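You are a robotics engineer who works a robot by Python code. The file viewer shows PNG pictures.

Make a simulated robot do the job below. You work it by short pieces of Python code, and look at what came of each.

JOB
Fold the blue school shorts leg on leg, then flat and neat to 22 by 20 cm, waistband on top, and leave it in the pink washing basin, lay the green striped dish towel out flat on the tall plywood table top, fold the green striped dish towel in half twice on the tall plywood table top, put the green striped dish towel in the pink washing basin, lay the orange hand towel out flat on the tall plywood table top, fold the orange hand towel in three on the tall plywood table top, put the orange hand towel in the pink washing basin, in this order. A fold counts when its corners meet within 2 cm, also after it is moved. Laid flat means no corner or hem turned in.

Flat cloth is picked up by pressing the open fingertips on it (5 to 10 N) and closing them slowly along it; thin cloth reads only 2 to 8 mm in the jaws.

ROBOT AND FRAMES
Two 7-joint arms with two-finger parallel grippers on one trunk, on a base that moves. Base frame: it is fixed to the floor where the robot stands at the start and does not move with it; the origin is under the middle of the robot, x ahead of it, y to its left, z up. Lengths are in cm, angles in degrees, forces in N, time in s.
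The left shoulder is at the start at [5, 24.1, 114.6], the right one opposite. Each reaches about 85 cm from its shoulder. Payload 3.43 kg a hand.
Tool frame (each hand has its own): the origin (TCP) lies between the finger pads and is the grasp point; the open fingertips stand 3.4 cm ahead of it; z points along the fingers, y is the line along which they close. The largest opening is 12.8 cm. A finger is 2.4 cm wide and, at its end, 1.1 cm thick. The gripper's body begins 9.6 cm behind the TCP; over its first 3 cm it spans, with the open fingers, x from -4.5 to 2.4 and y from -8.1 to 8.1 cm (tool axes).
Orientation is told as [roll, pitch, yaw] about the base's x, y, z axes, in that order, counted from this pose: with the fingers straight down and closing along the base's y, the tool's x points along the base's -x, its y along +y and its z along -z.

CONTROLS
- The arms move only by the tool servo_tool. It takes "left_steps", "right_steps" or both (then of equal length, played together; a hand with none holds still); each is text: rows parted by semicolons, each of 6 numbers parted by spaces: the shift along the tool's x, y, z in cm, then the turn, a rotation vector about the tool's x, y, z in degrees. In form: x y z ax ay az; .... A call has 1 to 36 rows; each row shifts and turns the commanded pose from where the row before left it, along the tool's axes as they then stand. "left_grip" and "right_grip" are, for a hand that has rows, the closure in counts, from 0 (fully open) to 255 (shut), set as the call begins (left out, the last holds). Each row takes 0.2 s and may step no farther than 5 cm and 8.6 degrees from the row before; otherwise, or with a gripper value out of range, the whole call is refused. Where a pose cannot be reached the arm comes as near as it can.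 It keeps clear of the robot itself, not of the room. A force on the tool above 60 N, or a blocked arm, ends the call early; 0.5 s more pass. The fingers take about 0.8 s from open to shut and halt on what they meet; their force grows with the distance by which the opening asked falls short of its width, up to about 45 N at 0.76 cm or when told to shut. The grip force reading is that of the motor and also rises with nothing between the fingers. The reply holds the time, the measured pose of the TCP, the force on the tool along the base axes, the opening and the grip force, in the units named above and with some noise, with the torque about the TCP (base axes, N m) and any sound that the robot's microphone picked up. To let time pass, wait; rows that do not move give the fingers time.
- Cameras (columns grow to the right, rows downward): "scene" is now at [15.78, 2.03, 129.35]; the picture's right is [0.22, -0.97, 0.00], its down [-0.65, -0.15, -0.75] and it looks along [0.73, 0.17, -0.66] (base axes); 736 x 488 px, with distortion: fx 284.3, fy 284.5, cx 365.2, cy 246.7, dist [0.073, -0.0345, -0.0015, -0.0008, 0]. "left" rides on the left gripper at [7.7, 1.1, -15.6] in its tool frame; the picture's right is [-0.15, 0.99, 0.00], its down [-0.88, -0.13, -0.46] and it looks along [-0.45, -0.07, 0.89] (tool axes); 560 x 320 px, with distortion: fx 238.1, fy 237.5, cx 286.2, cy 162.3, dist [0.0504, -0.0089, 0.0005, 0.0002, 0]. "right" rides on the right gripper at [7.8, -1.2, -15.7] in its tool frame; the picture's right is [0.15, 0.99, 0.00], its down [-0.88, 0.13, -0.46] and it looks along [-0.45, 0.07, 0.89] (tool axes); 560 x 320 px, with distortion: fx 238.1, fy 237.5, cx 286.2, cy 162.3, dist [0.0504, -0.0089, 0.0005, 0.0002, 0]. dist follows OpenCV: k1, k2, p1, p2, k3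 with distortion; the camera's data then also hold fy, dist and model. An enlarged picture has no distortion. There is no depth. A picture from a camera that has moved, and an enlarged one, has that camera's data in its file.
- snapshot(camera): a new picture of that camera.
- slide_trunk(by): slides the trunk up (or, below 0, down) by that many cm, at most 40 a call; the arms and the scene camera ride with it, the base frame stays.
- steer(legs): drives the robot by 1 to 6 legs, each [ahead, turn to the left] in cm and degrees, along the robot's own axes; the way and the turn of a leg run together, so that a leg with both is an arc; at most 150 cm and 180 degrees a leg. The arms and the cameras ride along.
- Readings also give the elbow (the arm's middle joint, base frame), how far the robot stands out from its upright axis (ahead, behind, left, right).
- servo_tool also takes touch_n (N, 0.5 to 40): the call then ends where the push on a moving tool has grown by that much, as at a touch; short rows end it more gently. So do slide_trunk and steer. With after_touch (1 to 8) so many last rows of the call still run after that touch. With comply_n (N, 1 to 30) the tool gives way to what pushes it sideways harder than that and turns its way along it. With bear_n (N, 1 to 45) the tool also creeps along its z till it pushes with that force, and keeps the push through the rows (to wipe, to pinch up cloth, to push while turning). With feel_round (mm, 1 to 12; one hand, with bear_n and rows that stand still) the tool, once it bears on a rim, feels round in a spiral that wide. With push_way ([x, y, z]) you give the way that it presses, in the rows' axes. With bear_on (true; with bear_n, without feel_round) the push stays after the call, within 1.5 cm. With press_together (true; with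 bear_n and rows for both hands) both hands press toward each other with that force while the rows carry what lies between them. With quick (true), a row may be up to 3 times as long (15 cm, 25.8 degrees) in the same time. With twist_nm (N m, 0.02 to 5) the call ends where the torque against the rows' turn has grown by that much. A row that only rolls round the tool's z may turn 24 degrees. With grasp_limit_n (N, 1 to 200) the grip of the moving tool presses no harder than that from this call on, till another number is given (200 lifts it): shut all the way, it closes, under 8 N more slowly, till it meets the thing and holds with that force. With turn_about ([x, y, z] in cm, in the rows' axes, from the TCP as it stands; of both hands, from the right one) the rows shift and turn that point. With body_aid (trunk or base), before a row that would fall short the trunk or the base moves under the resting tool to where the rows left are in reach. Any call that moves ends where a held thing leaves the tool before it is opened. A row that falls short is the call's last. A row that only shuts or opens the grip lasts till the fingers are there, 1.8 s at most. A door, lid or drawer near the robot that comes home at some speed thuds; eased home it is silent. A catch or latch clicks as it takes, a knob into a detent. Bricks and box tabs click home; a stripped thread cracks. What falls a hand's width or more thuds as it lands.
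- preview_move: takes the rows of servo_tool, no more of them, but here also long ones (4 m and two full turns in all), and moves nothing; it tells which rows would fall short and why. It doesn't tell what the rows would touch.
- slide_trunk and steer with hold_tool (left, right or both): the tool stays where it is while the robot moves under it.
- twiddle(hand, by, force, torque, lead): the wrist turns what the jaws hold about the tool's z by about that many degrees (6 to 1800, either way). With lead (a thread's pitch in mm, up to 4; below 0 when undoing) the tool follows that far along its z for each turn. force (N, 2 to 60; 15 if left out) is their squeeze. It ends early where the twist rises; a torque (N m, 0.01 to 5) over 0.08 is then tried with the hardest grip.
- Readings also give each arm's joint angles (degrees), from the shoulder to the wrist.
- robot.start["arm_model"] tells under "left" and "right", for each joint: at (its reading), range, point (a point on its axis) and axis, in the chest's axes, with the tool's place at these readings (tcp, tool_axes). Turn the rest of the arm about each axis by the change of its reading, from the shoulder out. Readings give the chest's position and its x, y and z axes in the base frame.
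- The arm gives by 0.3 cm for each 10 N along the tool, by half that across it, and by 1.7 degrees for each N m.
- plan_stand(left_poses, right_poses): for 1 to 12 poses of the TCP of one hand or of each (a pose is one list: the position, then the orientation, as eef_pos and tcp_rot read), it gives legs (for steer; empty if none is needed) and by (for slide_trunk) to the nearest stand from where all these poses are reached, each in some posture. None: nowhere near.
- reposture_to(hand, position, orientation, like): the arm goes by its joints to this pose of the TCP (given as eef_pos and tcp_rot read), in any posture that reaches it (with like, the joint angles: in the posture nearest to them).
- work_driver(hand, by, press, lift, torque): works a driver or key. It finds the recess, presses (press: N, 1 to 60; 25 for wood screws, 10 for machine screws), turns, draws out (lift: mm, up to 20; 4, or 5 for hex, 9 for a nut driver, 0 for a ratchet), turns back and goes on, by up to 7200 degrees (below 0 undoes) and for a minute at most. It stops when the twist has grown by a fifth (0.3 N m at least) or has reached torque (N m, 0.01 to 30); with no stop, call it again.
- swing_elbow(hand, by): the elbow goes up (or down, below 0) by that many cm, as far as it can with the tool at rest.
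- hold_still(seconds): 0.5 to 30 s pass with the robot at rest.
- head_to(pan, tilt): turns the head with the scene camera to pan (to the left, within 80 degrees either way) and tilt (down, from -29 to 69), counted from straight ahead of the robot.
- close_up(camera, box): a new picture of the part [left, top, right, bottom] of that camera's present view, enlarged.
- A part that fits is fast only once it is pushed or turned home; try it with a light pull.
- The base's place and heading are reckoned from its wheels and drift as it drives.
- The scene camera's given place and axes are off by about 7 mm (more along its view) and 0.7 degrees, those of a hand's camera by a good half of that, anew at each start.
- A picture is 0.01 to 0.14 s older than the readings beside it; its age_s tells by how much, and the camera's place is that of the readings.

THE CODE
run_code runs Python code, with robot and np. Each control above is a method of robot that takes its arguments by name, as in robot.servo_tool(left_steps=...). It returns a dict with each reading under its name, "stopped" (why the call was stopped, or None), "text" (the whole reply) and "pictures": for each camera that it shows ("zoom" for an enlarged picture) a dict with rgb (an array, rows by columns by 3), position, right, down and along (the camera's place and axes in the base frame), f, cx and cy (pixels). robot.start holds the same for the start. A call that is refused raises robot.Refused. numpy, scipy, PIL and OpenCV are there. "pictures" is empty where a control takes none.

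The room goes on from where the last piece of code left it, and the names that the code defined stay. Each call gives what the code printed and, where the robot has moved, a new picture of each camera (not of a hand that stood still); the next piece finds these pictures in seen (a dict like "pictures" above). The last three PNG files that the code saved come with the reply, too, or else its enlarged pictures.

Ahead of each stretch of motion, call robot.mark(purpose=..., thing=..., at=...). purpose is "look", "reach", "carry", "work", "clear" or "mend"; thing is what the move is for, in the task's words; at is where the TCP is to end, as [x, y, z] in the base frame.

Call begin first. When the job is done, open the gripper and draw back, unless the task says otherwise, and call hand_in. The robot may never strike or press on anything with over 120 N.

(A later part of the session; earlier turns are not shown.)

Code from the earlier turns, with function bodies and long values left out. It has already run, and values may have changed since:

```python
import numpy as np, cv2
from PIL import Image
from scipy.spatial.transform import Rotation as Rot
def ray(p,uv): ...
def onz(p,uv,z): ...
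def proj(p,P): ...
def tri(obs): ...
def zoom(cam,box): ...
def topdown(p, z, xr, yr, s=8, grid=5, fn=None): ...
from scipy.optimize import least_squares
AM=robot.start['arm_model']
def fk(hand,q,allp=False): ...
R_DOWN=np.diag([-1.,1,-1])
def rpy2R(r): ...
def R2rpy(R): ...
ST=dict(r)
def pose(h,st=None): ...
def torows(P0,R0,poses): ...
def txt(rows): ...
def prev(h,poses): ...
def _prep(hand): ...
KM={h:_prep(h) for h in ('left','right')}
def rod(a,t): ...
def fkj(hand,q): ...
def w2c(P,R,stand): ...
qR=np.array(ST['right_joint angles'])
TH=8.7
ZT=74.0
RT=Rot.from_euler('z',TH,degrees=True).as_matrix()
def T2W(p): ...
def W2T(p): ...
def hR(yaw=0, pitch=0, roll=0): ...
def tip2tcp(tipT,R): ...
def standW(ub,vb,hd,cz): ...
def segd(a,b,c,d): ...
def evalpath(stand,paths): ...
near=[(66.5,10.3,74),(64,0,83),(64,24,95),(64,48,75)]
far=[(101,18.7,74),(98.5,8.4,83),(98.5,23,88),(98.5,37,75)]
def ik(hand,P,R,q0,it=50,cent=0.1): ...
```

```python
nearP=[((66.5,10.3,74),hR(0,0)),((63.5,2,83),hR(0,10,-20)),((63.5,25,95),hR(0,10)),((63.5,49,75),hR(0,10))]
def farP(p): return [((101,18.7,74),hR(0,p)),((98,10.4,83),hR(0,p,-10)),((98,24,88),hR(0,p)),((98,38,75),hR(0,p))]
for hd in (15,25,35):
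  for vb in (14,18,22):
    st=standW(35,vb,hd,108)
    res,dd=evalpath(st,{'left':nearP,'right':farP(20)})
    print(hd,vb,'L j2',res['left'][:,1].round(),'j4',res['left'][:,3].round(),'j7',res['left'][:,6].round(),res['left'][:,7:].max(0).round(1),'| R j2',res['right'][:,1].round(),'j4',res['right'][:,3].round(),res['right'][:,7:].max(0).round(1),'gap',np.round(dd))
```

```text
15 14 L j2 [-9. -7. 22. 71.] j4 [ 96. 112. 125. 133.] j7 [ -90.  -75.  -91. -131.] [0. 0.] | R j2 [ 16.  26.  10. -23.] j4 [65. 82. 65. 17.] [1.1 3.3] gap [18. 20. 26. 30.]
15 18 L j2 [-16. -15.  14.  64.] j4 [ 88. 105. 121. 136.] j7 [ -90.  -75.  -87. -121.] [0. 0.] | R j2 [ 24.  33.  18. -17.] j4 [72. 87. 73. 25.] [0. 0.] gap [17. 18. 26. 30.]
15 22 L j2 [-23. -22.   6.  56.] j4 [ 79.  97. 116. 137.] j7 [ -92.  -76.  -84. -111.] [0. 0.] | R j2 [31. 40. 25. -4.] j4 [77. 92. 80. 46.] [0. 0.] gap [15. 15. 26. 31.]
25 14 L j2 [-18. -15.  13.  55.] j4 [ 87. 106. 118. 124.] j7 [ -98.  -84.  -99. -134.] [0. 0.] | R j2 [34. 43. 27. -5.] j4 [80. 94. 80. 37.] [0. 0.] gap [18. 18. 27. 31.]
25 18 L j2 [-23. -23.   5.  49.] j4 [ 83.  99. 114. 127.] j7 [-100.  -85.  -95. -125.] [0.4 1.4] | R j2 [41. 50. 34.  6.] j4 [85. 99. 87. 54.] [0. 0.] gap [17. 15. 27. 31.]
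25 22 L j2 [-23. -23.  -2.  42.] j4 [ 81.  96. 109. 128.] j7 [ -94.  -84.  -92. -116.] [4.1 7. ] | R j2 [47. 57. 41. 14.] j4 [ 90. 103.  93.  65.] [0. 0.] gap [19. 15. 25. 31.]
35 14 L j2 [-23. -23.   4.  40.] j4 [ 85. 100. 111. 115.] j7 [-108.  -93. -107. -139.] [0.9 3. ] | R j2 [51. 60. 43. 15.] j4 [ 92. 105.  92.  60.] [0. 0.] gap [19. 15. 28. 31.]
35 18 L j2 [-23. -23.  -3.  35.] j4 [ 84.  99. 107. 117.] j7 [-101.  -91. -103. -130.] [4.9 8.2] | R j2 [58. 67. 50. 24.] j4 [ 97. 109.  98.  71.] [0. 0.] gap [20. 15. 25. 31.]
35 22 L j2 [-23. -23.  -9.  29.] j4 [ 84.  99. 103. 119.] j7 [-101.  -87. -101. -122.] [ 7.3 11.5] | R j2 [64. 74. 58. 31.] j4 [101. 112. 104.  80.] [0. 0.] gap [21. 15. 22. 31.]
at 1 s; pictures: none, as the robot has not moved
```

```python
def arc(x,y,h,d,t):
    h0=np.radians(h);t_=np.radians(t)
    if abs(t)<1e-6: return x+d*np.cos(h0),y+d*np.sin(h0),h
    r_=d/t_;return x+r_*(np.sin(h0+t_)-np.sin(h0)),y-r_*(np.cos(h0+t_)-np.cos(h0)),h+t
x0,y0,h0=ST['robot x, y, heading'];tg=standW(34.5,15,22,0)
def f(p):
    a=arc(x0,y0,h0,8,p[0]);b=arc(*a,p[1],p[2]);return [b[0]-tg[0],b[1]-tg[1],b[2]-tg[2]]
sol=least_squares(f,[35,30,-5]).x;print(sol,tg)
robot.mark(purpose='reach',thing='blue school shorts',at=[74,33,99.3])
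r=robot.steer(legs=[[8,float(sol[0])],[float(sol[1]),float(sol[2])]]);print(r['stopped'],r['robot x, y, heading'],r['clock'])
r=robot.head_to(pan=-5,tilt=54);ST=dict(r);print(r['text'])
```

```text
[40.45730478 30.40839192 -9.65730478] (np.float64(31.83412679119129), np.float64(20.045906600659315), 30.7, 0)
None [31.31, 20.36, 31.1] 5.5
clock: 6.8
left_eef_pos: [50.33, 65.72, 102.99]
left_tcp_rot: [-0.1, 0.1, 31.0]
left_contact_force: [-1.8, 1.5, -1.6]
left_moment: [-0.26, -0.33, -0.07]
left_width: 12.8
left_grasp_force: 0.0
left_joint angles: [-26.3, 131.0, 32.7, 113.8, -56.4, 75.9, -139.7]
left_elbow: [21.1, 68.9, 132.8]
right_eef_pos: [73.78, 33.62, 99.32]
right_tcp_rot: [0.0, 0.0, 31.1]
right_contact_force: [-0.2, -2.1, 1.1]
right_moment: [0.53, 0.03, -0.01]
right_width: 12.8
right_grasp_force: 0.1
right_joint angles: [98.4, 31.2, -85.1, 103.4, -80.8, 97.3, -107.0]
right_elbow: [79.1, 4.3, 118.8]
trunk travel left (down, up): [-31.7, 8.4]
robot x, y, heading: [31.35, 20.39, 31.1]
stands out: [47.0, 28.0, 54.0, 44.0]
chest position: [31.67, 20.6, 114.62]
chest axes: [[0.8562, 0.5167, 0.0], [-0.5167, 0.8562, 0.0], [0.0, 0.0, 1.0]]
head pan, tilt: [-4.9, 54.0]
at 7 s; pictures: scene, right, left
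```

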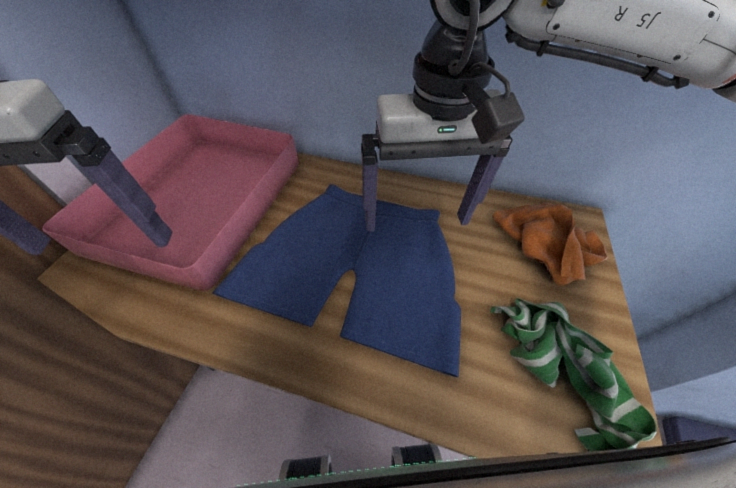

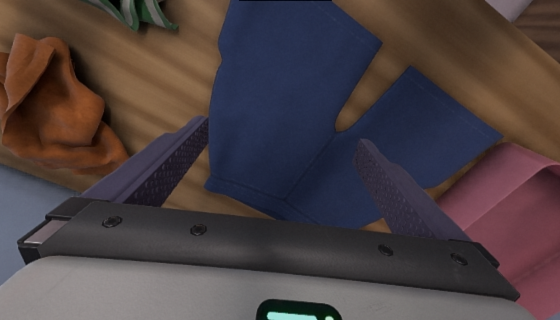

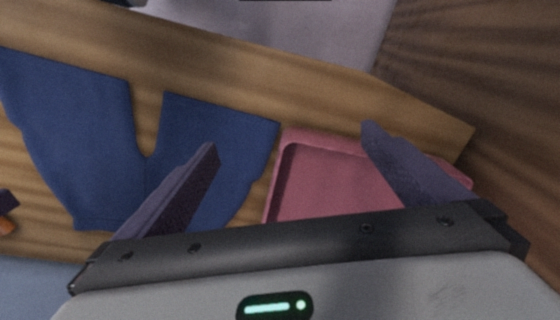

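```python
def tdT(p,ur,vr,z=None,s=10,grid=5,fn=None,gain=1.0):
    z=ZT if z is None else z
    q=dict(p)
    for k in ('position','right','down','along'): q[k]=W2T(p[k])
    if gain!=1: q['rgb']=np.clip(p['rgb'].astype(float)*gain,0,255).astype(np.uint8)
    return topdown(q,z,ur,vr,s,grid,fn)
def pT(p,uv,z=None): return W2T(onz(p,uv,ZT if z is None else z)).round(2)
V1={k:seen[k] for k in seen}
tdT(V1['scene'],(52,115),(-25,95),s=10,fn='a.png',gain=1.4)
tdT(V1['right'],(52,115),(-25,95),s=10,fn='b.png',gain=1.7)
tdT(V1['left'],(52,115),(-25,95),s=10,fn='c.png',gain=1.4);
```

```text
at 7 s; pictures: a.png, b.png, c.png
```

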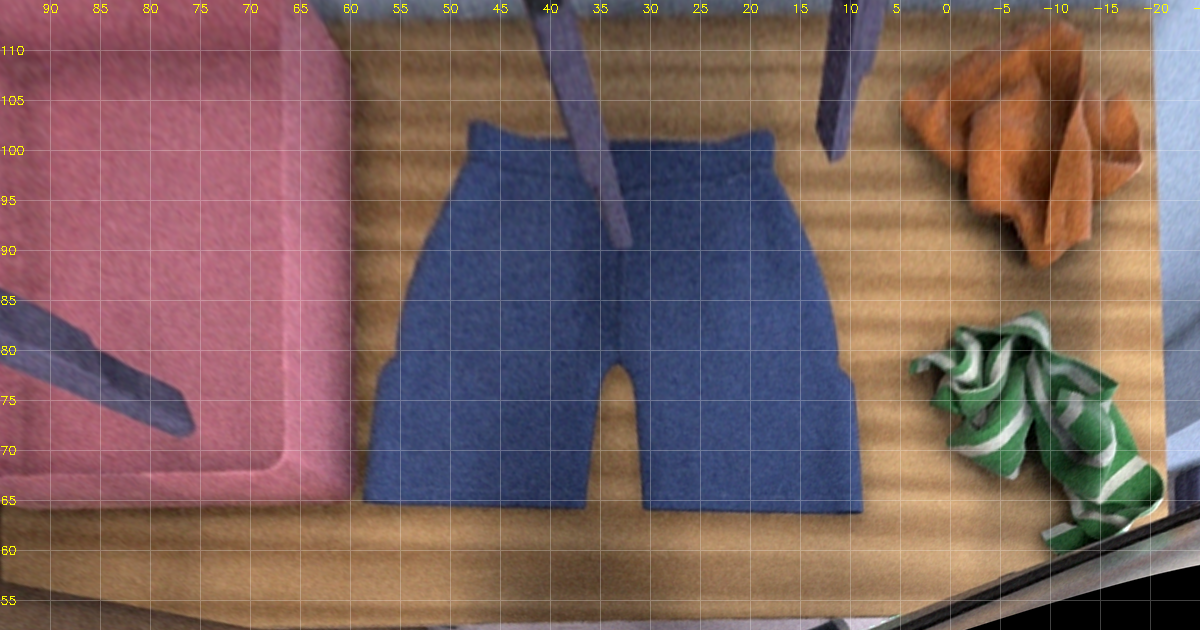

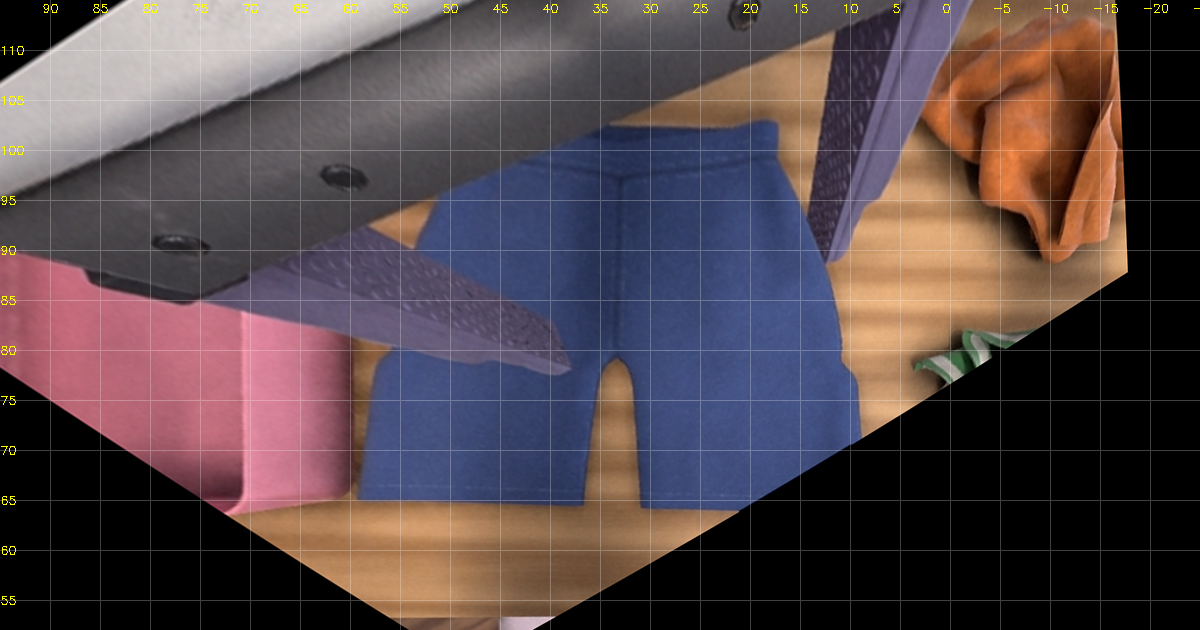

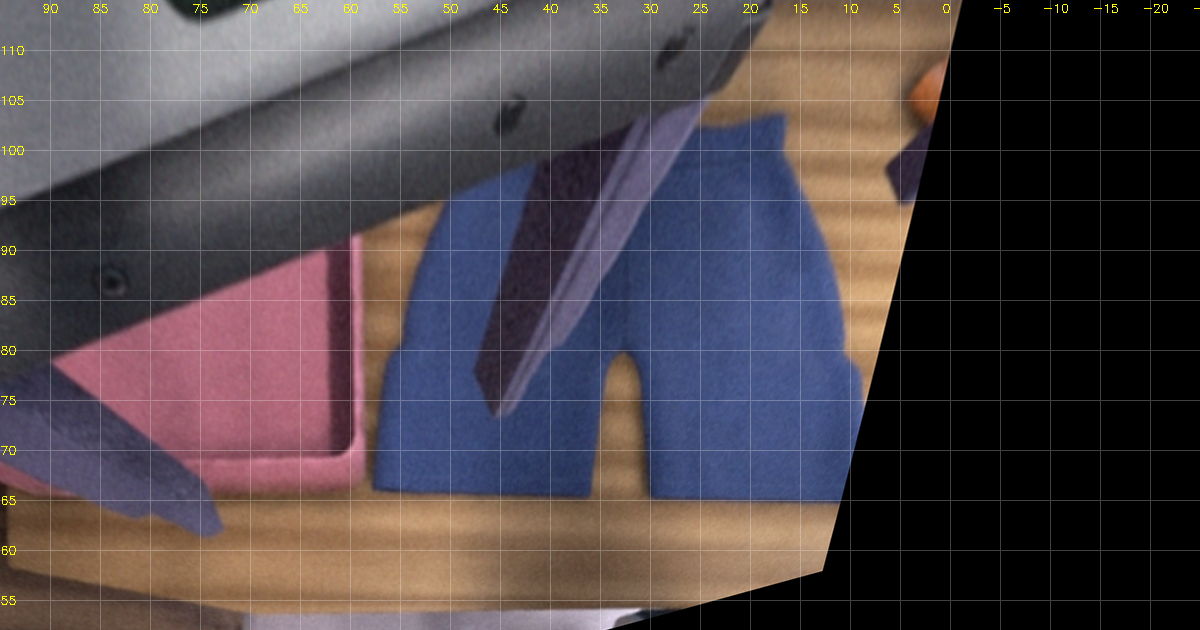

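```python
def tipcorners(h,st=None):
    st=st or ST
    P,R=pose(h,st);w=st[h+'_width']/2
    return np.array([P+R@np.array([x,y,3.4]) for y in (-w,w) for x in (-1.2,1.2)])
def mark_pts(p,pts,col=(255,255,0)):
    im=np.ascontiguousarray(p['rgb']).copy()
    for i,(u,v) in enumerate(proj(p,pts)):
        cv2.circle(im,(int(round(u)),int(round(v))),2,col,-1);cv2.putText(im,str(i),(int(u)+3,int(v)-3),0,0.4,col,1)
    return im
def gainim(im,g): return np.clip(im.astype(float)*g,0,255).astype(np.uint8)
Z={}
for h in ('left','right'):
    c=proj(V1[h],tipcorners(h));print(c.round(1))
    for i,m in enumerate((c[:2].mean(0),c[2:].mean(0))):
        Z[h,i]=zoom(h,[m[0]-47,m[1]-27,m[0]+47,m[1]+27])
im=np.vstack([np.hstack([gainim(mark_pts(Z[h,i],tipcorners(h)),1.7) for i in (0,1)]) for h in ('left','right')])
Image.fromarray(im).save('a.png')
Z['s',0]=zoom('scene',[350,170,490,263]);Z['s',1]=zoom('scene',[20,175,190,288])
im=np.vstack([gainim(mark_pts(Z['s',0],tipcorners('right')),1.6),gainim(mark_pts(Z['s',1],tipcorners('left')),1.6)])
Image.fromarray(im).save('b.png')
```

```text
[[217.3 165. ]
 [209.4 140.3]
 [361.7 145.7]
 [361.7 118.9]]
[[210.5 145.2]
 [210.6 118.5]
 [354.2 164.4]
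 [362.  139.8]]
at 7 s; pictures: a.png, b.png
```

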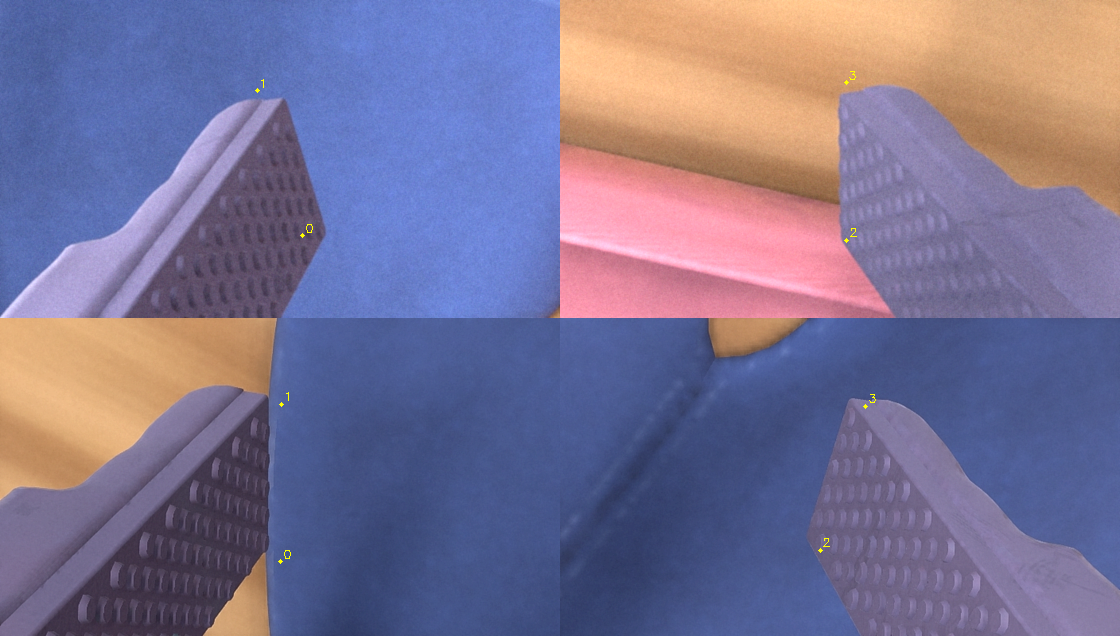

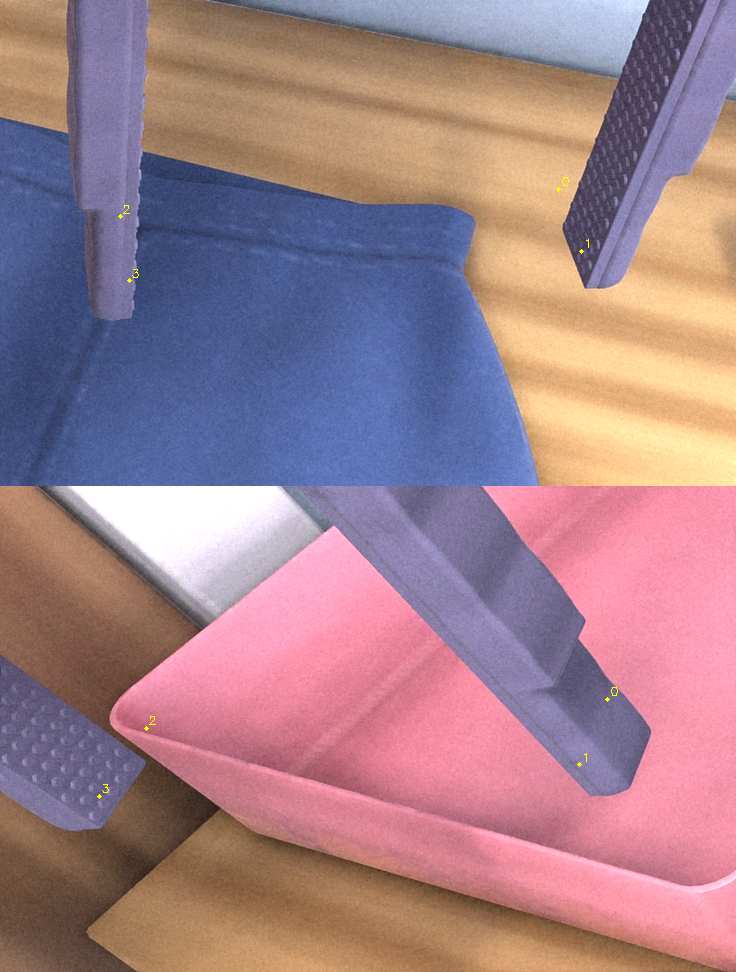

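```python
def zoomat(cam,P,half=None,pic=None):
    pic=pic or seen[cam]
    c=proj(pic,P)[0];H,W=pic['rgb'].shape[:2]
    hw=half or W/12;hh=hw*H/W
    c=[min(max(c[0],hw),W-hw),min(max(c[1],hh),H-hh)]
    return zoom(cam,[c[0]-hw,c[1]-hh,c[0]+hw,c[1]+hh])
F={'hemL':(64.8,58.6,74),'inL':(64.4,36.6,74),'inR':(64.2,30.7,74),'crotch':(78.8,33.3,74),'waistR':(102,17.7,74.5),'hemR':(63.8,8.7,74)}
ZF={};tiles=[]
for cam in ('scene','right','left'):
    row=[]
    for k,v in F.items():
        c=proj(V1[cam],T2W(v))[0];H,W=V1[cam]['rgb'].shape[:2]
        t=np.zeros((200,200,3),np.uint8)
        if 0<c[0]<W and 0<c[1]<H:
            z=zoomat(cam,T2W(v),pic=V1[cam]);cz=proj(z,T2W(v))[0]
            o=np.clip(cz-100,0,np.array(z['rgb'].shape[1::-1])-200).astype(int)
            ZF[cam,k]=(z,o);t=gainim(z['rgb'][o[1]:o[1]+200,o[0]:o[0]+200],1.6)
        row.append(t)
    tiles.append(np.hstack(row))
Image.fromarray(np.vstack(tiles)).save('a.png')
```

```text
at 7 s; pictures: a.png
```

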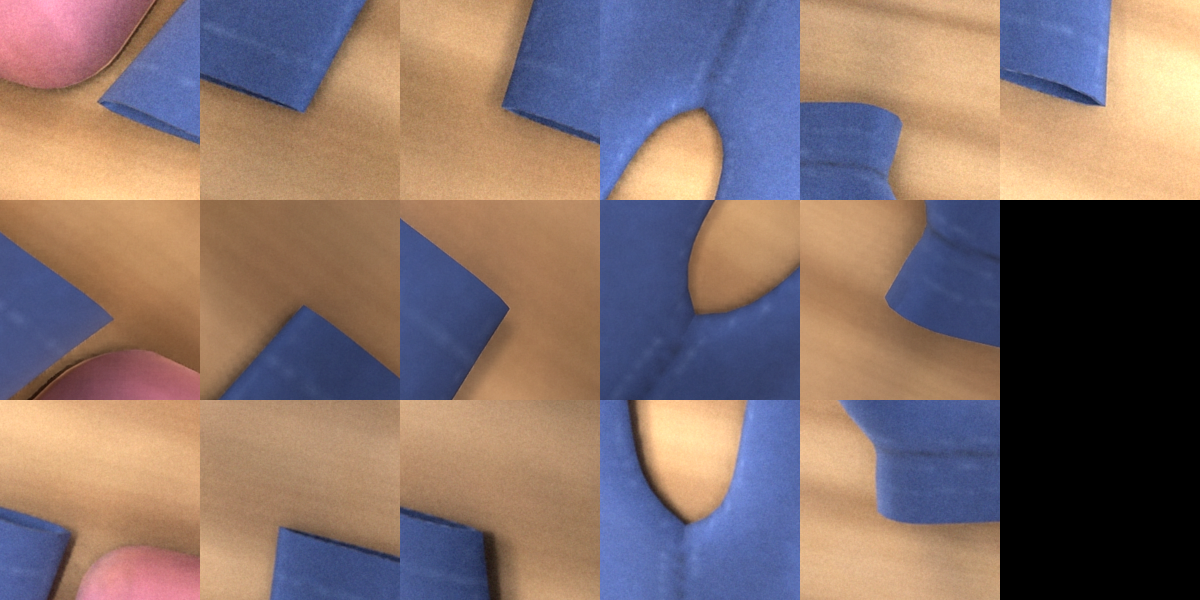

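```python
clk={'scene':{'hemL':(98,102),'inL':(304,111),'inR':(502,106),'crotch':(705,109),'waistR':(902,123),'hemR':(1105,105)},
'right':{'hemL':(113,319),'inL':(304,306),'inR':(509,309),'crotch':(696,314),'waistR':(885,299)},
'left':{'hemL':(71,532),'inL':(279,527),'inR':(484,532),'crotch':(686,524),'waistR':(879,514)}}
OBS=[]  # (cam,pic,uv,key or known point)
for cam,d in clk.items():
    for k,(a,b) in d.items():
        z,o=ZF[cam,k];OBS.append((cam,z,np.array([a%200,b%200])+o,k))
tl,tr=tipcorners('left'),tipcorners('right')
for cam,z,uv,X in [('left',Z['left',0],(284,99),tl[1]),('left',Z['left',0],(325,233),tl[0]),('left',Z['left',1],(280,96),tl[3]),('left',Z['left',1],(281,238),tl[2]),
 ('right',Z['right',0],(268,77),tr[1]),('right',Z['right',0],(268,232),tr[0]),('right',Z['right',1],(289,80),tr[3]),('right',Z['right',1],(248,220),tr[2]),
 ('scene',Z['s',0],(585,288),tr[1]),('scene',Z['s',0],(563,227),tr[0]),('scene',Z['s',0],(132,318),tr[3]),('scene',Z['s',1],(143,277),tl[2]),('scene',Z['s',1],(100,342),tl[3]),('scene',Z['s',1],(590,309),tl[1])]:
    OBS.append((cam,z,np.array(uv),X))
def corr(p,c):
    B=np.array([p['right'],p['down'],p['along']],float).T
    U,_,Vt=np.linalg.svd(B);B=U@Vt
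    q=dict(p);q['position']=np.array(p['position'])+B@c[:3];B2=B@Rot.from_rotvec(np.radians(c[3:])).as_matrix()
    q['right'],q['down'],q['along']=B2.T;return q
cams=['scene','left','right'];sig={'scene':np.array([.5,.5,.8,.5,.5,.5]),'left':np.array([.3,.3,.4,.3,.3,.3]),'right':np.array([.3,.3,.4,.3,.3,.3])}
def bundle(OBS,init,flat=(),verbose=True):
    keys=list(init)
    def res(x):
        C={c:x[6*i:6*i+6] for i,c in enumerate(cams)};X={k:x[18+3*i:21+3*i] for i,k in enumerate(keys)};o=[]
        for cam,z,uv,k in OBS:
            P=X[k] if isinstance(k,str) else k;q=corr(z,C[cam]);d=ray(q,uv)[0];e=P-q['position'];e=e-d*(e@d)
            s=0.2 if (isinstance(k,str) and k.startswith('waist')) else 0.06
            o+=list(e/s)
        for c in cams:o+=list(C[c]/sig[c])
        if flat:
            zs_=np.array([X[k][2] for k in flat]);o+=list((zs_-zs_.mean())/0.15)
        return np.array(o)
    s=least_squares(res,np.r_[np.zeros(18),np.concatenate([init[k] for k in keys])]);x=s.x
    if verbose:print('cost',s.cost,np.round(np.linalg.norm(s.fun[:3*len(OBS)].reshape(-1,3),axis=1),1))
    return {c:x[6*i:6*i+6] for i,c in enumerate(cams)},{k:x[18+3*i:21+3*i] for i,k in enumerate(keys)}
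INIT={k:T2W(v) for k,v in F.items()}
CAL,X=bundle(OBS,INIT,flat=('hemL','inL','inR','hemR','crotch'))
for c in CAL:print(c,CAL[c].round(2))
for k in X:print(k,W2T(X[k]).round(2))
def cp(cam,p=None): return corr(p if p is not None else seen[cam],CAL[cam])
def cz(cam,box): return cp(cam,zoom(cam,box))
def triT(obs):
    X,r_=tri(obs);return W2T(X).round(2),r_
print('rim near right',triT([(cp('scene',V1['scene']),(192,269)),(cp('right',V1['right']),(551,165)),(cp('left',V1['left']),(288,143))]))
```

```text
cost 18.755728834407883 [1.2 0.4 0.4 0.6 0.5 0.  0.1 0.6 0.1 0.3 0.6 1.1 0.2 0.3 0.7 0.9 0.8 0.6 1.1 1.2 0.2 0.3 0.5 0.8 0.4 1.  1.4 1.8 0.6 2.1]
scene [-0.55 -0.55 -0.11  0.65  0.51 -0.06]
left [-0.13  0.   -0.77 -0.   -0.05  0.08]
right [ 0.12  0.14 -0.07 -0.02  0.21  0.03]
hemL [65.22 57.65 76.3 ]
inL [64.66 36.28 75.92]
inR [64.52 30.7  76.02]
crotch [78.82 33.09 75.85]
waistR [100.87  17.64  76.46]
hemR [64.14  9.24 76.02]
rim near right (array([65.96, 58.94, 83.74]), array([0.29, 0.26, 0.07]))
at 7 s; pictures: none, as the robot has not moved
```

```python
ZT=75.5
from scipy.interpolate import PchipInterpolator
from scipy.spatial.transform import RotationSpline, Slerp
def tipT(h,st=None):
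    P,R=pose(h,st);return W2T(P+3.4*R[:,2]).round(2)
def curstand(st=None):
    st=st or ST;c=st['chest position'];a=st['chest axes'][0];return (c[0],c[1],np.degrees(np.arctan2(a[1],a[0])),c[2])
def G(w): return int(round(np.clip(255*(1-w/12.8),0,255)))
def plan(paths,step=3.5,astep=7.0,ease=True,nmin=2):
    # paths: {hand:[(tipT,R),...]} equal length; smooth curve through the waypoints, fingertip-centred
    hs=list(paths);W={}
    for h in hs:
        P,R=pose(h);W[h]=([W2T(P+3.4*R[:,2])]+[np.array(p,float) for p,_ in paths[h]],[R]+[r_ for _,r_ in paths[h]])
    n=len(W[hs[0]][0]);seg=np.zeros(n-1)
    for h in hs:
        p,r_=W[h]
        for i in range(n-1):
            seg[i]=max(seg[i],np.linalg.norm(p[i+1]-p[i])/step,np.degrees(Rot.from_matrix(r_[i].T@r_[i+1]).magnitude())/astep,1e-3)
    t=np.r_[0,np.cumsum(seg)];N=max(nmin,int(np.ceil(t[-1]+(1.0 if ease else 0))))
    while True:
        w=np.ones(N)
        if ease and N>=4: w[0]=w[-1]=0.5
        tt=np.minimum(np.cumsum(w)/w.sum()*t[-1],t[-1]);out={};ok=True
        for h in hs:
            p,r_=W[h];pp=PchipInterpolator(t,np.array(p))(tt) if n>2 else p[0]+(p[1]-p[0])*(tt/t[-1])[:,None]
            rr=Slerp(t,Rot.from_matrix(np.array(r_)))(tt).as_matrix()
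            rows=torows(*pose(h),[(tip2tcp(a,b),b) for a,b in zip(pp,rr)]);out[h]=rows
            if np.linalg.norm(rows[:,:3],axis=1).max()>4.95 or np.linalg.norm(rows[:,3:],axis=1).max()>8.5: ok=False
        if ok:return out
        N+=1
def pv(paths,**k):
    rows=plan(paths,**k);n=len(next(iter(rows.values())))
    if n>36:
        rows=plan(paths,**dict(k,step=4.9,astep=8.4,ease=False));n=len(next(iter(rows.values())))
    try:return '%d rows: '%n+robot.preview_move(**{h+'_steps':txt(r_) for h,r_ in rows.items()})['text']
    except robot.Refused as e:return 'REFUSED '+str(e)
def rep(r):
    global ST
    ST={**ST,**{k:v for k,v in r.items() if k!='pictures'}}
    s='t=%.1f stop=%s'%(ST['clock'],r.get('stopped'))
    for h in ('left','right'):
        s+='\n  %s tip %s w=%.2f gf=%.1f F=%s q=%s'%(h[0].upper(),tipT(h),ST[h+'_width'],ST[h+'_grasp_force'],W2T(ST[h+'_contact_force']).round(1),np.round(ST[h+'_joint angles']).astype(int))
    known=('clock','left_','right_','trunk travel','robot x','stands out','chest ','head pan')
    for l in r['text'].split('\n'):
        if l.strip() and not l.startswith(known): s+='\n  * '+l
    print(s);return r
def mv(paths,grip=None,step=3.5,astep=7.0,ease=True,nmin=2,tail=0,**kw):
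    rows=plan(paths,step,astep,ease,nmin)
    if tail: rows={h:np.r_[v,np.zeros((tail,6))] for h,v in rows.items()}
    n=len(next(iter(rows.values())))
    for i in range(0,n,36):
        a={h+'_steps':txt(v[i:i+36]) for h,v in rows.items()}
        if grip and i==0:
            for h,w in grip.items():a[h+'_grip']=G(w)
        r=robot.servo_tool(**a,**kw)
        if r['stopped'] or i+36>=n: break
    return rep(r)
def still(hands,n=3,grip=None,**kw):
    a={h+'_steps':txt(np.zeros((n,6))) for h in hands}
    for h,w in (grip or {}).items():a[h+'_grip']=G(w)
    return rep(robot.servo_tool(**a,**kw))
def mk(purpose,thing,tip,R=None):
    robot.mark(purpose=purpose,thing=thing,at=[round(float(v),1) for v in tip2tcp(tip,hR() if R is None else R)])
st=curstand();print(W2T([st[0],st[1],0]),st)
nearP=[((65.7,10.9,ZT),hR(0,0)),((63,5.9,ZT+7),hR(0,5,-12)),((63,25,95),hR(0,10)),((62.5,47,ZT+1),hR(0,5,-15))]
farP=[((99,19.2,ZT),hR(0,14)),((96.3,14.2,ZT+7),hR(0,18,-12)),((96.3,24,88),hR(0,20)),((96.3,37,ZT+1),hR(0,24))]
res,dd=evalpath(st,{'left':nearP,'right':farP});print(res['left'].round(),res['right'].round(),np.round(dd))
print(pv({'right':[((99,19.2,ZT+6),hR(0,14))]}))
```

```text
[34.42157429 15.57254389  0.        ] (31.67, 20.6, np.float64(31.11016205705071), 114.62)
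[[  76.  -18. -102.   85. -103.   82.  -97.    0.    0.]
 [  81.  -15.  -95.  100. -105.   77.  -86.    0.    0.]
 [ 107.   11.  -88.  123.  -84.   85.  -91.    0.    0.]
 [  79.   59. -101.  116.  -94.   62. -147.    0.    0.]] [[  80.   29.  -98.   71. -108.   70. -110.    0.    0.]
 [  91.   32. -104.   86. -109.   85.  -99.    0.    0.]
 [  95.   26.  -99.   83. -105.   80.  -98.    0.    0.]
 [  80.   -3. -103.   47. -113.   69.  -99.    0.    0.]] [19. 18. 26. 29.]
9 rows: every row is in reach
at 7 s; pictures: scene
```

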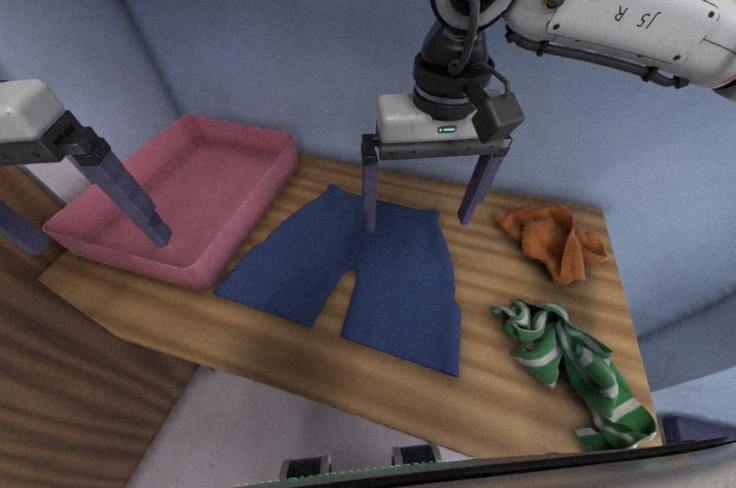

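```python
tR=(99,19.1,ZT+4);RR=hR(0,14)
mk('reach','blue school shorts',tR,RR)
mv({'right':[(tR,RR)]},grip={'right':4.2})
tL=np.array((65.7,17,ZT+11));RL=hR(0,0)
q,e,a,el=ik('left',*w2c(tip2tcp(tL,RL),RL,curstand()),qR);print(q.round(),e,a)
mk('reach','blue school shorts',tL,RL)
try:
    rep(robot.reposture_to(hand='left',position=[float(v) for v in tip2tcp(tL,RL)],orientation=[float(v) for v in R2rpy(RL)],like=[float(v) for v in q]))
except robot.Refused as e: print('refused',e)
print(ST['left_elbow'],ST['right_elbow'],ST['chest position'])
```

```text
t=9.1 stop=None
  L tip [59.69 57.35 99.59] w=12.80 gf=0.0 F=[-1.7  1.9 -0.9] q=[ -26  131   33  114  -56   76 -140]
  R tip [98.95 19.14 79.44] w=4.25 gf=0.1 F=[-0.7 -1.5  2. ] q=[  83   30  -95   74 -107   75 -110]
  * right joints allow a turn about the tool's z of: [290.0, -60.0]
[ 96.  -7. -97.  99. -85.  82. -97.] 1.9860273225978185e-14 4.0043871522385556e-14
refused it found no way there; nothing moved
[21.1, 68.9, 132.8] [79.2, 4.8, 111.0] [31.67, 20.6, 114.62]
at 9 s; pictures: scene, right
```

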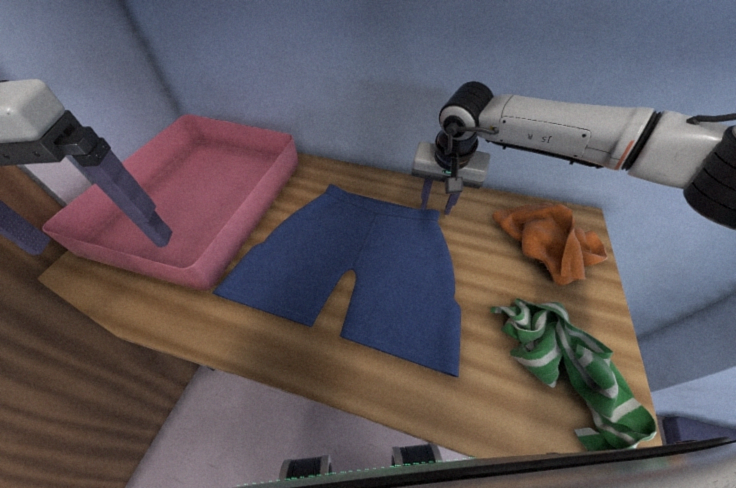

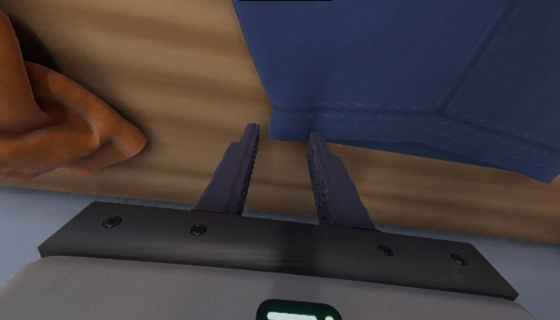

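```python
print(pv({'left':[((63,40,97),hR(10,0)),((65.7,17,ZT+11),hR(0,0))]}))
qL0=np.array(ST['left_joint angles']);st=curstand()
def jpath(h,q0,q1):
    Ps=np.array([fkj(h,q0+(q1-q0)*s)[0] for s in np.linspace(0,1,21)])
    a,b=Ps[0],Ps[-1];d=b-a;s=np.clip((Ps-a)@d/(d@d+1e-9),0,1)
    return np.linalg.norm(Ps-(a+s[:,None]*d),axis=1).max(),min(a[2],b[2])-Ps[:,2].min()
for tip in ((65.7,17,86.5),(65,25,90),(64,35,95),(62,45,98),(60,55,100)):
    seen_q=[]
    for q0 in ([96,-7,-97,99,-85,82,-97],[50,30,-60,110,-120,82,-97],[20,50,-50,110,-130,90,-97],[130,30,-130,110,-70,82,-97]):
        q,e,a,el=ik('left',*w2c(tip2tcp(tip,RL),RL,st),q0,cent=0)
        print(tip,q.round(),round(e,1),np.round(jpath('left',qL0,q),1),el.round())
```

```text
14 rows: left hand would fall short: row 7, 8, 9, 10, 11, 12, 13, 14 (row 7: joint 1, 2 at its end (1 is at the shoulder); short by 1.7 cm and 1.0 degrees; another posture of the arm reaches the last pose; with body_aid the robot looks for a place from which the rows are in reach)
(65.7, 17, 86.5) [ 96.  -7. -97.  99. -85.  82. -97.] 0.0 [9.8 0. ] [35. 19.  3.]
(65.7, 17, 86.5) [  68.   -9.  -75.   99. -110.  110. -101.] 0.0 [16.9  6.3] [ 33.  18. -11.]
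(65.7, 17, 86.5) [  64.  -10.  -73.   99. -113.  114. -102.] 0.0 [18.   7.4] [ 33.  17. -13.]
(65.7, 17, 86.5) [ 112.  -10. -109.   99.  -70.   65. -101.] 0.0 [9.4 0. ] [33. 17. 11.]
(65, 25, 90) [ 100.    9.  -94.  110.  -82.   84. -102.] 0.0 [8.9 0. ] [36. 27.  5.]
(65, 25, 90) [  71.    4.  -69.  110. -102.  114. -103.] 0.0 [13.8  5.3] [35. 25. -9.]
(65, 25, 90) [  70.    4.  -68.  110. -103.  115. -103.] 0.0 [14.   5.5] [ 34.  24. -10.]
(65, 25, 90) [ 118.    5. -110.  110.  -68.   66. -107.] 0.0 [7.2 0. ] [33. 25. 14.]
(64, 35, 95) [ 104.   28.  -90.  117.  -76.   90. -113.] 0.0 [8.8 1. ] [33. 37.  7.]
(64, 35, 95) [  78.   22.  -63.  117.  -90.  115. -110.] 0.0 [10.8  4.5] [34. 34. -5.]
(64, 35, 95) [  78.   22.  -63.  117.  -90.  115. -110.] 0.0 [10.8  4.5] [34. 34. -5.]
(64, 35, 95) [ 125.   24. -111.  117.  -64.   72. -120.] 0.0 [7.5 0. ] [29. 35. 16.]
(62, 45, 98) [ 107.   46.  -88.  120.  -73.   96. -128.] 0.0 [9.9 2.5] [27. 45.  7.]
(62, 45, 98) [  82.   40.  -59.  120.  -83.  115. -123.] 0.0 [10.8  3.9] [30. 43. -3.]
(62, 45, 98) [  82.   40.  -59.  120.  -83.  115. -123.] 0.0 [10.8  3.9] [30. 43. -3.]
(62, 45, 98) [ 131.   42. -117.  120.  -62.   79. -135.] 0.0 [8.8 1.2] [24. 43. 15.]
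(60, 55, 100) [ 109.   60.  -88.  115.  -74.  102. -146.] 0.0 [12.4  3.1] [21. 50.  6.]
(60, 55, 100) [  85.   57.  -59.  115.  -81.  115. -142.] 0.0 [12.5  3.1] [23. 49. -1.]
(60, 55, 100) [  85.   57.  -59.  115.  -81.  115. -142.] 0.0 [12.5  3.1] [23. 49. -1.]
(60, 55, 100) [ 137.   56. -123.  115.  -64.   87. -151.] 0.0 [11.5  3.3] [18. 49. 13.]
at 9 s; pictures: scene
```

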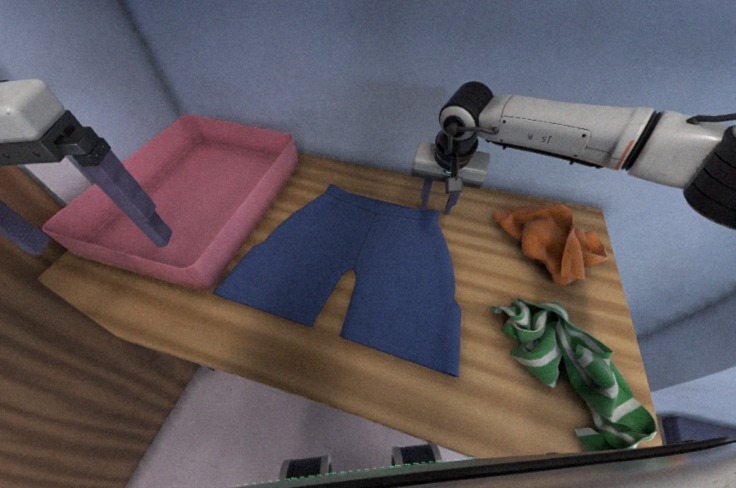

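```python
done=False
for tip in ((66,25,88),(66,32,90),(65,40,93),(62,48,97)):
    for q0 in ([96,-7,-97,99,-85,82,-97],):
        q,e,a,el=ik('left',*w2c(tip2tcp(tip,RL),RL,st),q0,cent=0)
        mk('reach','blue school shorts',tip,RL)
        try:
            rep(robot.reposture_to(hand='left',position=[float(v) for v in tip2tcp(tip,RL)],orientation=[float(v) for v in R2rpy(RL)],like=[float(v) for v in q]));done=True;break
        except robot.Refused as e: print(tip,'refused',e)
    if done:break
print(ST['left_elbow'],ST['right_elbow'],ST['chest position'])
print(pv({'left':[((65.7,10.9,ZT+4),hR(0,0)),((65.7,10.9,ZT),hR(0,0))]}))
```

```text
(66, 25, 88) refused it found no way there; nothing moved
(66, 32, 90) refused it found no way there; nothing moved
t=13.8 stop=None
  L tip [65.02 40.   92.98] w=12.80 gf=0.1 F=[-0.5  0.8 -0.1] q=[ 100   35  -91  116  -80   90 -121]
  R tip [98.94 19.16 79.48] w=4.25 gf=0.0 F=[-0.3 -2.2  1.1] q=[  83   30  -95   74 -107   75 -110]
[37.4, 71.2, 119.4] [79.2, 4.7, 111.0] [31.67, 20.61, 114.63]
13 rows: left hand would fall short: row 13 (row 13: the arm would meet the robot's body; short by 0.7 cm and 0.0 degrees; the last pose is in reach with the trunk moved by -5.0 cm; with body_aid the robot looks for a place from which the rows are in reach)
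at 14 s; pictures: scene, left
```

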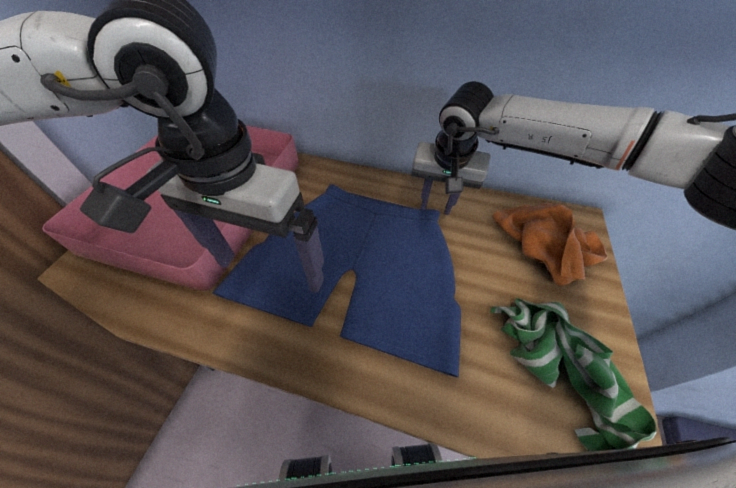

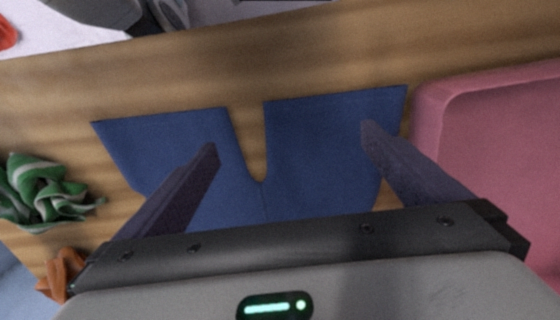

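```python
for yaw,pitch,roll in ((0,0,0),(0,-10,0),(0,-20,0),(0,10,0),(0,0,-5),(0,-10,-5),(-15,0,0),(15,0,0)):
    R_=hR(yaw,pitch,roll)
    print(yaw,pitch,roll,pv({'left':[((65.7,10.9,ZT+4),R_),((65.7,10.9,ZT-0.5),R_)]})[:200])
def pvw(paths):
    a={h+'_steps':txt(torows(*pose(h),[(tip2tcp(p,R_),R_) for p,R_ in ps])) for h,ps in paths.items()}
    try:return robot.preview_move(**a)['text']
    except robot.Refused as e:return 'REFUSED '+str(e)
for pt in (0,-10):
  nearP=[((65.7,10.9,ZT+4),hR(0,pt)),((65.7,10.9,ZT),hR(0,pt)),((64,6.5,ZT+7),hR(0,pt,-14)),((64,15,91),hR(0,pt,-10)),((64,26,96),hR(0,pt)),((64,40,90),hR(0,0)),((63.5,47,ZT+1),hR(0,0,-15))]
  farP=[((99,19.2,ZT+4),hR(0,14)),((99,19.2,ZT),hR(0,14)),((97.3,14.8,ZT+7),hR(0,18,-10)),((97.3,19,86),hR(0,20)),((97.3,25,88),hR(0,20)),((97.3,33,84),hR(0,22)),((97.3,37.5,ZT+1),hR(0,25))]
  print(pt,pvw({'left':nearP,'right':farP}))
```

```text
0 0 0 13 rows: left hand would fall short: row 13 (row 13: the arm would meet the robot's body; short by 1.7 cm and 0.0 degrees; the last pose is in reach with the trunk moved by -5.0 cm; with body_aid the 
0 -10 0 13 rows: left hand would fall short: row 10, 11, 13 (row 10: the arm would meet the robot's body; short by 1.6 cm and 1.0 degrees; no clear posture reaches the last pose from here; it does with the to
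0 -20 0 13 rows: left hand would fall short: row 9, 10, 11, 12, 13 (row 9: the arm would meet the robot's body; short by 1.2 cm and 1.0 degrees; no clear posture reaches the last pose from here; it does with 
0 10 0 13 rows: every row is in reach
0 0 -5 13 rows: every row is in reach
0 -10 -5 13 rows: every row is in reach
-15 0 0 13 rows: left hand would fall short: row 13 (row 13: the arm would meet the robot's body; short by 0.8 cm and 0.0 degrees; the last pose is in reach with the trunk moved by -10.0 cm; with body_aid the
15 0 0 13 rows: left hand would fall short: row 13 (row 13: the arm would meet the robot's body; short by 0.8 cm and 0.0 degrees; the last pose is in reach with the trunk moved by -5.0 cm; with body_aid the 
0 left hand would fall short: row 2 (row 2: the arm would meet the robot's body; short by 0.6 cm and 0.0 degrees; another posture of the arm reaches the last pose; with body_aid the robot looks for a place from which the rows are in reach)
-10 left hand would fall short: row 1, 2 (row 1: the arm would meet the robot's body; short by 1.4 cm and 0.0 degrees; another posture of the arm reaches the last pose; with body_aid the robot looks for a place from which the rows are in reach)
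at 14 s; pictures: scene
```

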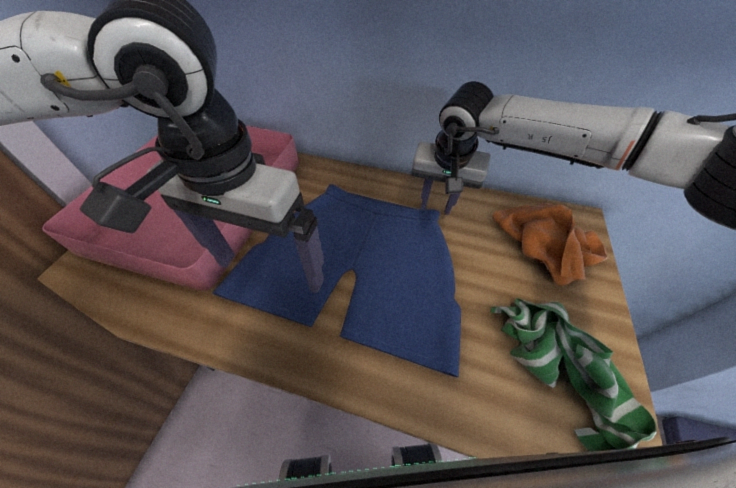

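```python
RL=hR(0,10,-1)
nearP=[((65.7,10.9,ZT+4),RL),((65.7,10.9,ZT-0.5),RL),((64,6.5,ZT+7),hR(0,10,-14)),((64,15,91),hR(0,5,-10)),((64,26,96),hR(0,5)),((64,40,90),hR(0,5)),((63.5,47,ZT+1),hR(0,5,-15))]
print(pvw({'left':nearP,'right':farP}))
tL=(65.6,10.9,ZT+4)
mk('reach','blue school shorts',tL,RL)
mv({'left':[(tL,RL)]},grip={'left':4.2})
def show(fn,*ims):
    H=max(i.shape[0] for i in ims);Image.fromarray(np.hstack([np.pad(i,((0,H-i.shape[0]),(0,0),(0,0))) for i in ims])).save(fn)
def snap(c): return cp(c,robot.snapshot(camera=c)['pictures'][c])
def foot(im,h,ur,vr,s,tip=None,R=None,w=None):
    # draw the two fingertips' footprints on a top-down map
    P,R0=pose(h);R=R0 if R is None else R;w=ST[h+'_width'] if w is None else w
    c=T2W(tipT(h) if tip is None else tip)
    for sg in (-1,1):
        q=np.array([W2T(c+R@np.array([x,sg*y,0])) for x,y in ((-1.2,w/2),(1.2,w/2),(1.2,w/2+1.1),(-1.2,w/2+1.1))])
        cv2.polylines(im,[np.int32(np.round(np.c_[(vr[1]-q[:,1])*s,(ur[1]-q[:,0])*s]))],True,(255,60,60),1)
    return im
def local(h,z=None,half=9,s=30,gain=1.6,cam=None,**k):
    t=tipT(h) if k.get('tip') is None else k['tip'];ur=(t[0]-half,t[0]+half);vr=(t[1]-half,t[1]+half)
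    cam=cam or h;p=snap(cam);zz=ZT+0.4 if z is None else z
    c=proj(p,T2W([t[0],t[1],zz]))[0];d=np.linalg.norm(T2W([t[0],t[1],zz])-p['position']);r_=half*1.25*p['f']/d
    H,W=p['rgb'].shape[:2];box=[max(c[0]-r_,0),max(c[1]-r_,0),min(c[0]+r_,W),min(c[1]+r_,H)]
    return foot(tdT(cz(cam,box),ur,vr,z=zz,s=s,grid=2,gain=gain),h,ur,vr,s,**k)
show('a.png',local('left'),local('right'))
```

```text
left hand would fall short: row 3 (row 3: the arm would meet the robot's body; short by 1.2 cm and 2.0 degrees; another posture of the arm reaches the last pose; with body_aid the robot looks for a place from which the rows are in reach)
t=16.6 stop=None
  L tip [65.48 10.91 79.4 ] w=4.25 gf=0.0 F=[-1.3  0.9  0.8] q=[  87  -17 -104   98 -105   78  -84]
  R tip [98.94 19.16 79.48] w=4.25 gf=0.0 F=[ 0.  -1.1  1.2] q=[  83   30  -95   74 -107   75 -110]
  * left joints allow a turn about the tool's z of: [40.0, -210.0]
at 17 s; pictures: scene, left, a.png
```

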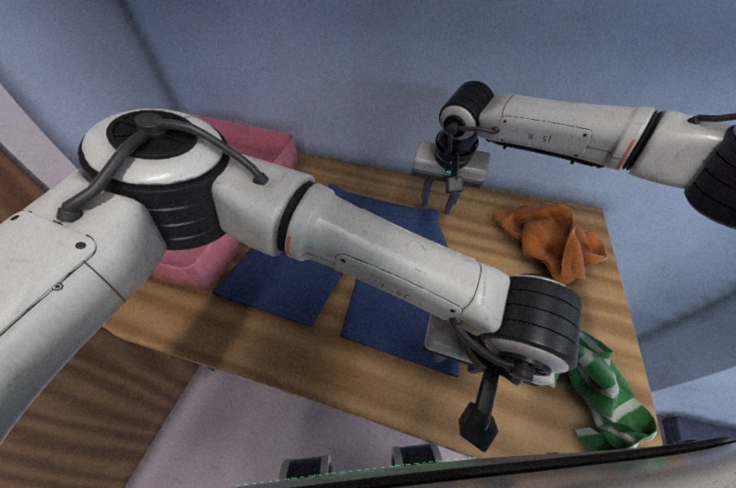

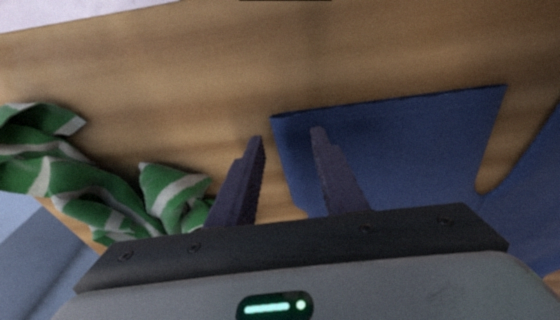

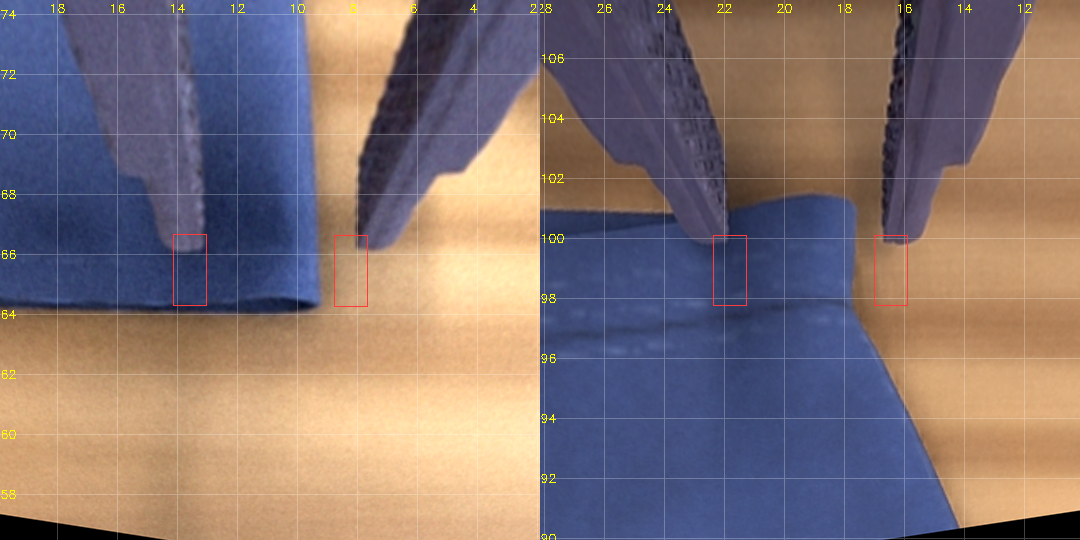

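```python
mk('reach','blue school shorts',(66.1,10.9,ZT),RL)
mv({'left':[((66.1,10.9,ZT+0.1),RL)],'right':[((99.3,19.2,ZT+0.2),RR)]},step=1.0,touch_n=6)
still(['left','right'],n=5,bear_n=8)
```

```text
t=18.6 stop=stopped in row 5 (left hand): the force on the tool changed by as much as was asked; the commanded pose now lies on the row's line, as far along as the tool got
  L tip [65.98 10.95 76.52] w=4.25 gf=0.0 F=[-1.5  0.9  3. ] q=[  84  -18 -107   96 -108   75  -85]
  R tip [99.26 19.19 76.62] w=4.25 gf=0.1 F=[-0.2 -2.   1.1] q=[  80   29  -96   71 -108   72 -111]
  * left joints allow a turn about the tool's z of: [10.0, -210.0]
  * right joints allow a turn about the tool's z of: [310.0, -60.0]
  * stopped in row 5 (left hand): the force on the tool changed by as much as was asked; the commanded pose now lies on the row's line, as far along as the tool got
t=19.8 stop=None
  L tip [65.96 10.95 76.47] w=4.25 gf=0.1 F=[-1.   1.3  8.1] q=[  84  -18 -108   96 -108   75  -85]
  R tip [99.27 19.19 76.54] w=4.25 gf=0.1 F=[-1.1 -1.8  7.3] q=[  80   29  -96   71 -108   71 -111]
  * left joints allow a turn about the tool's z of: [10.0, -210.0]
  * right joints allow a turn about the tool's z of: [310.0, -60.0]
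at 20 s; pictures: scene, right, left
```

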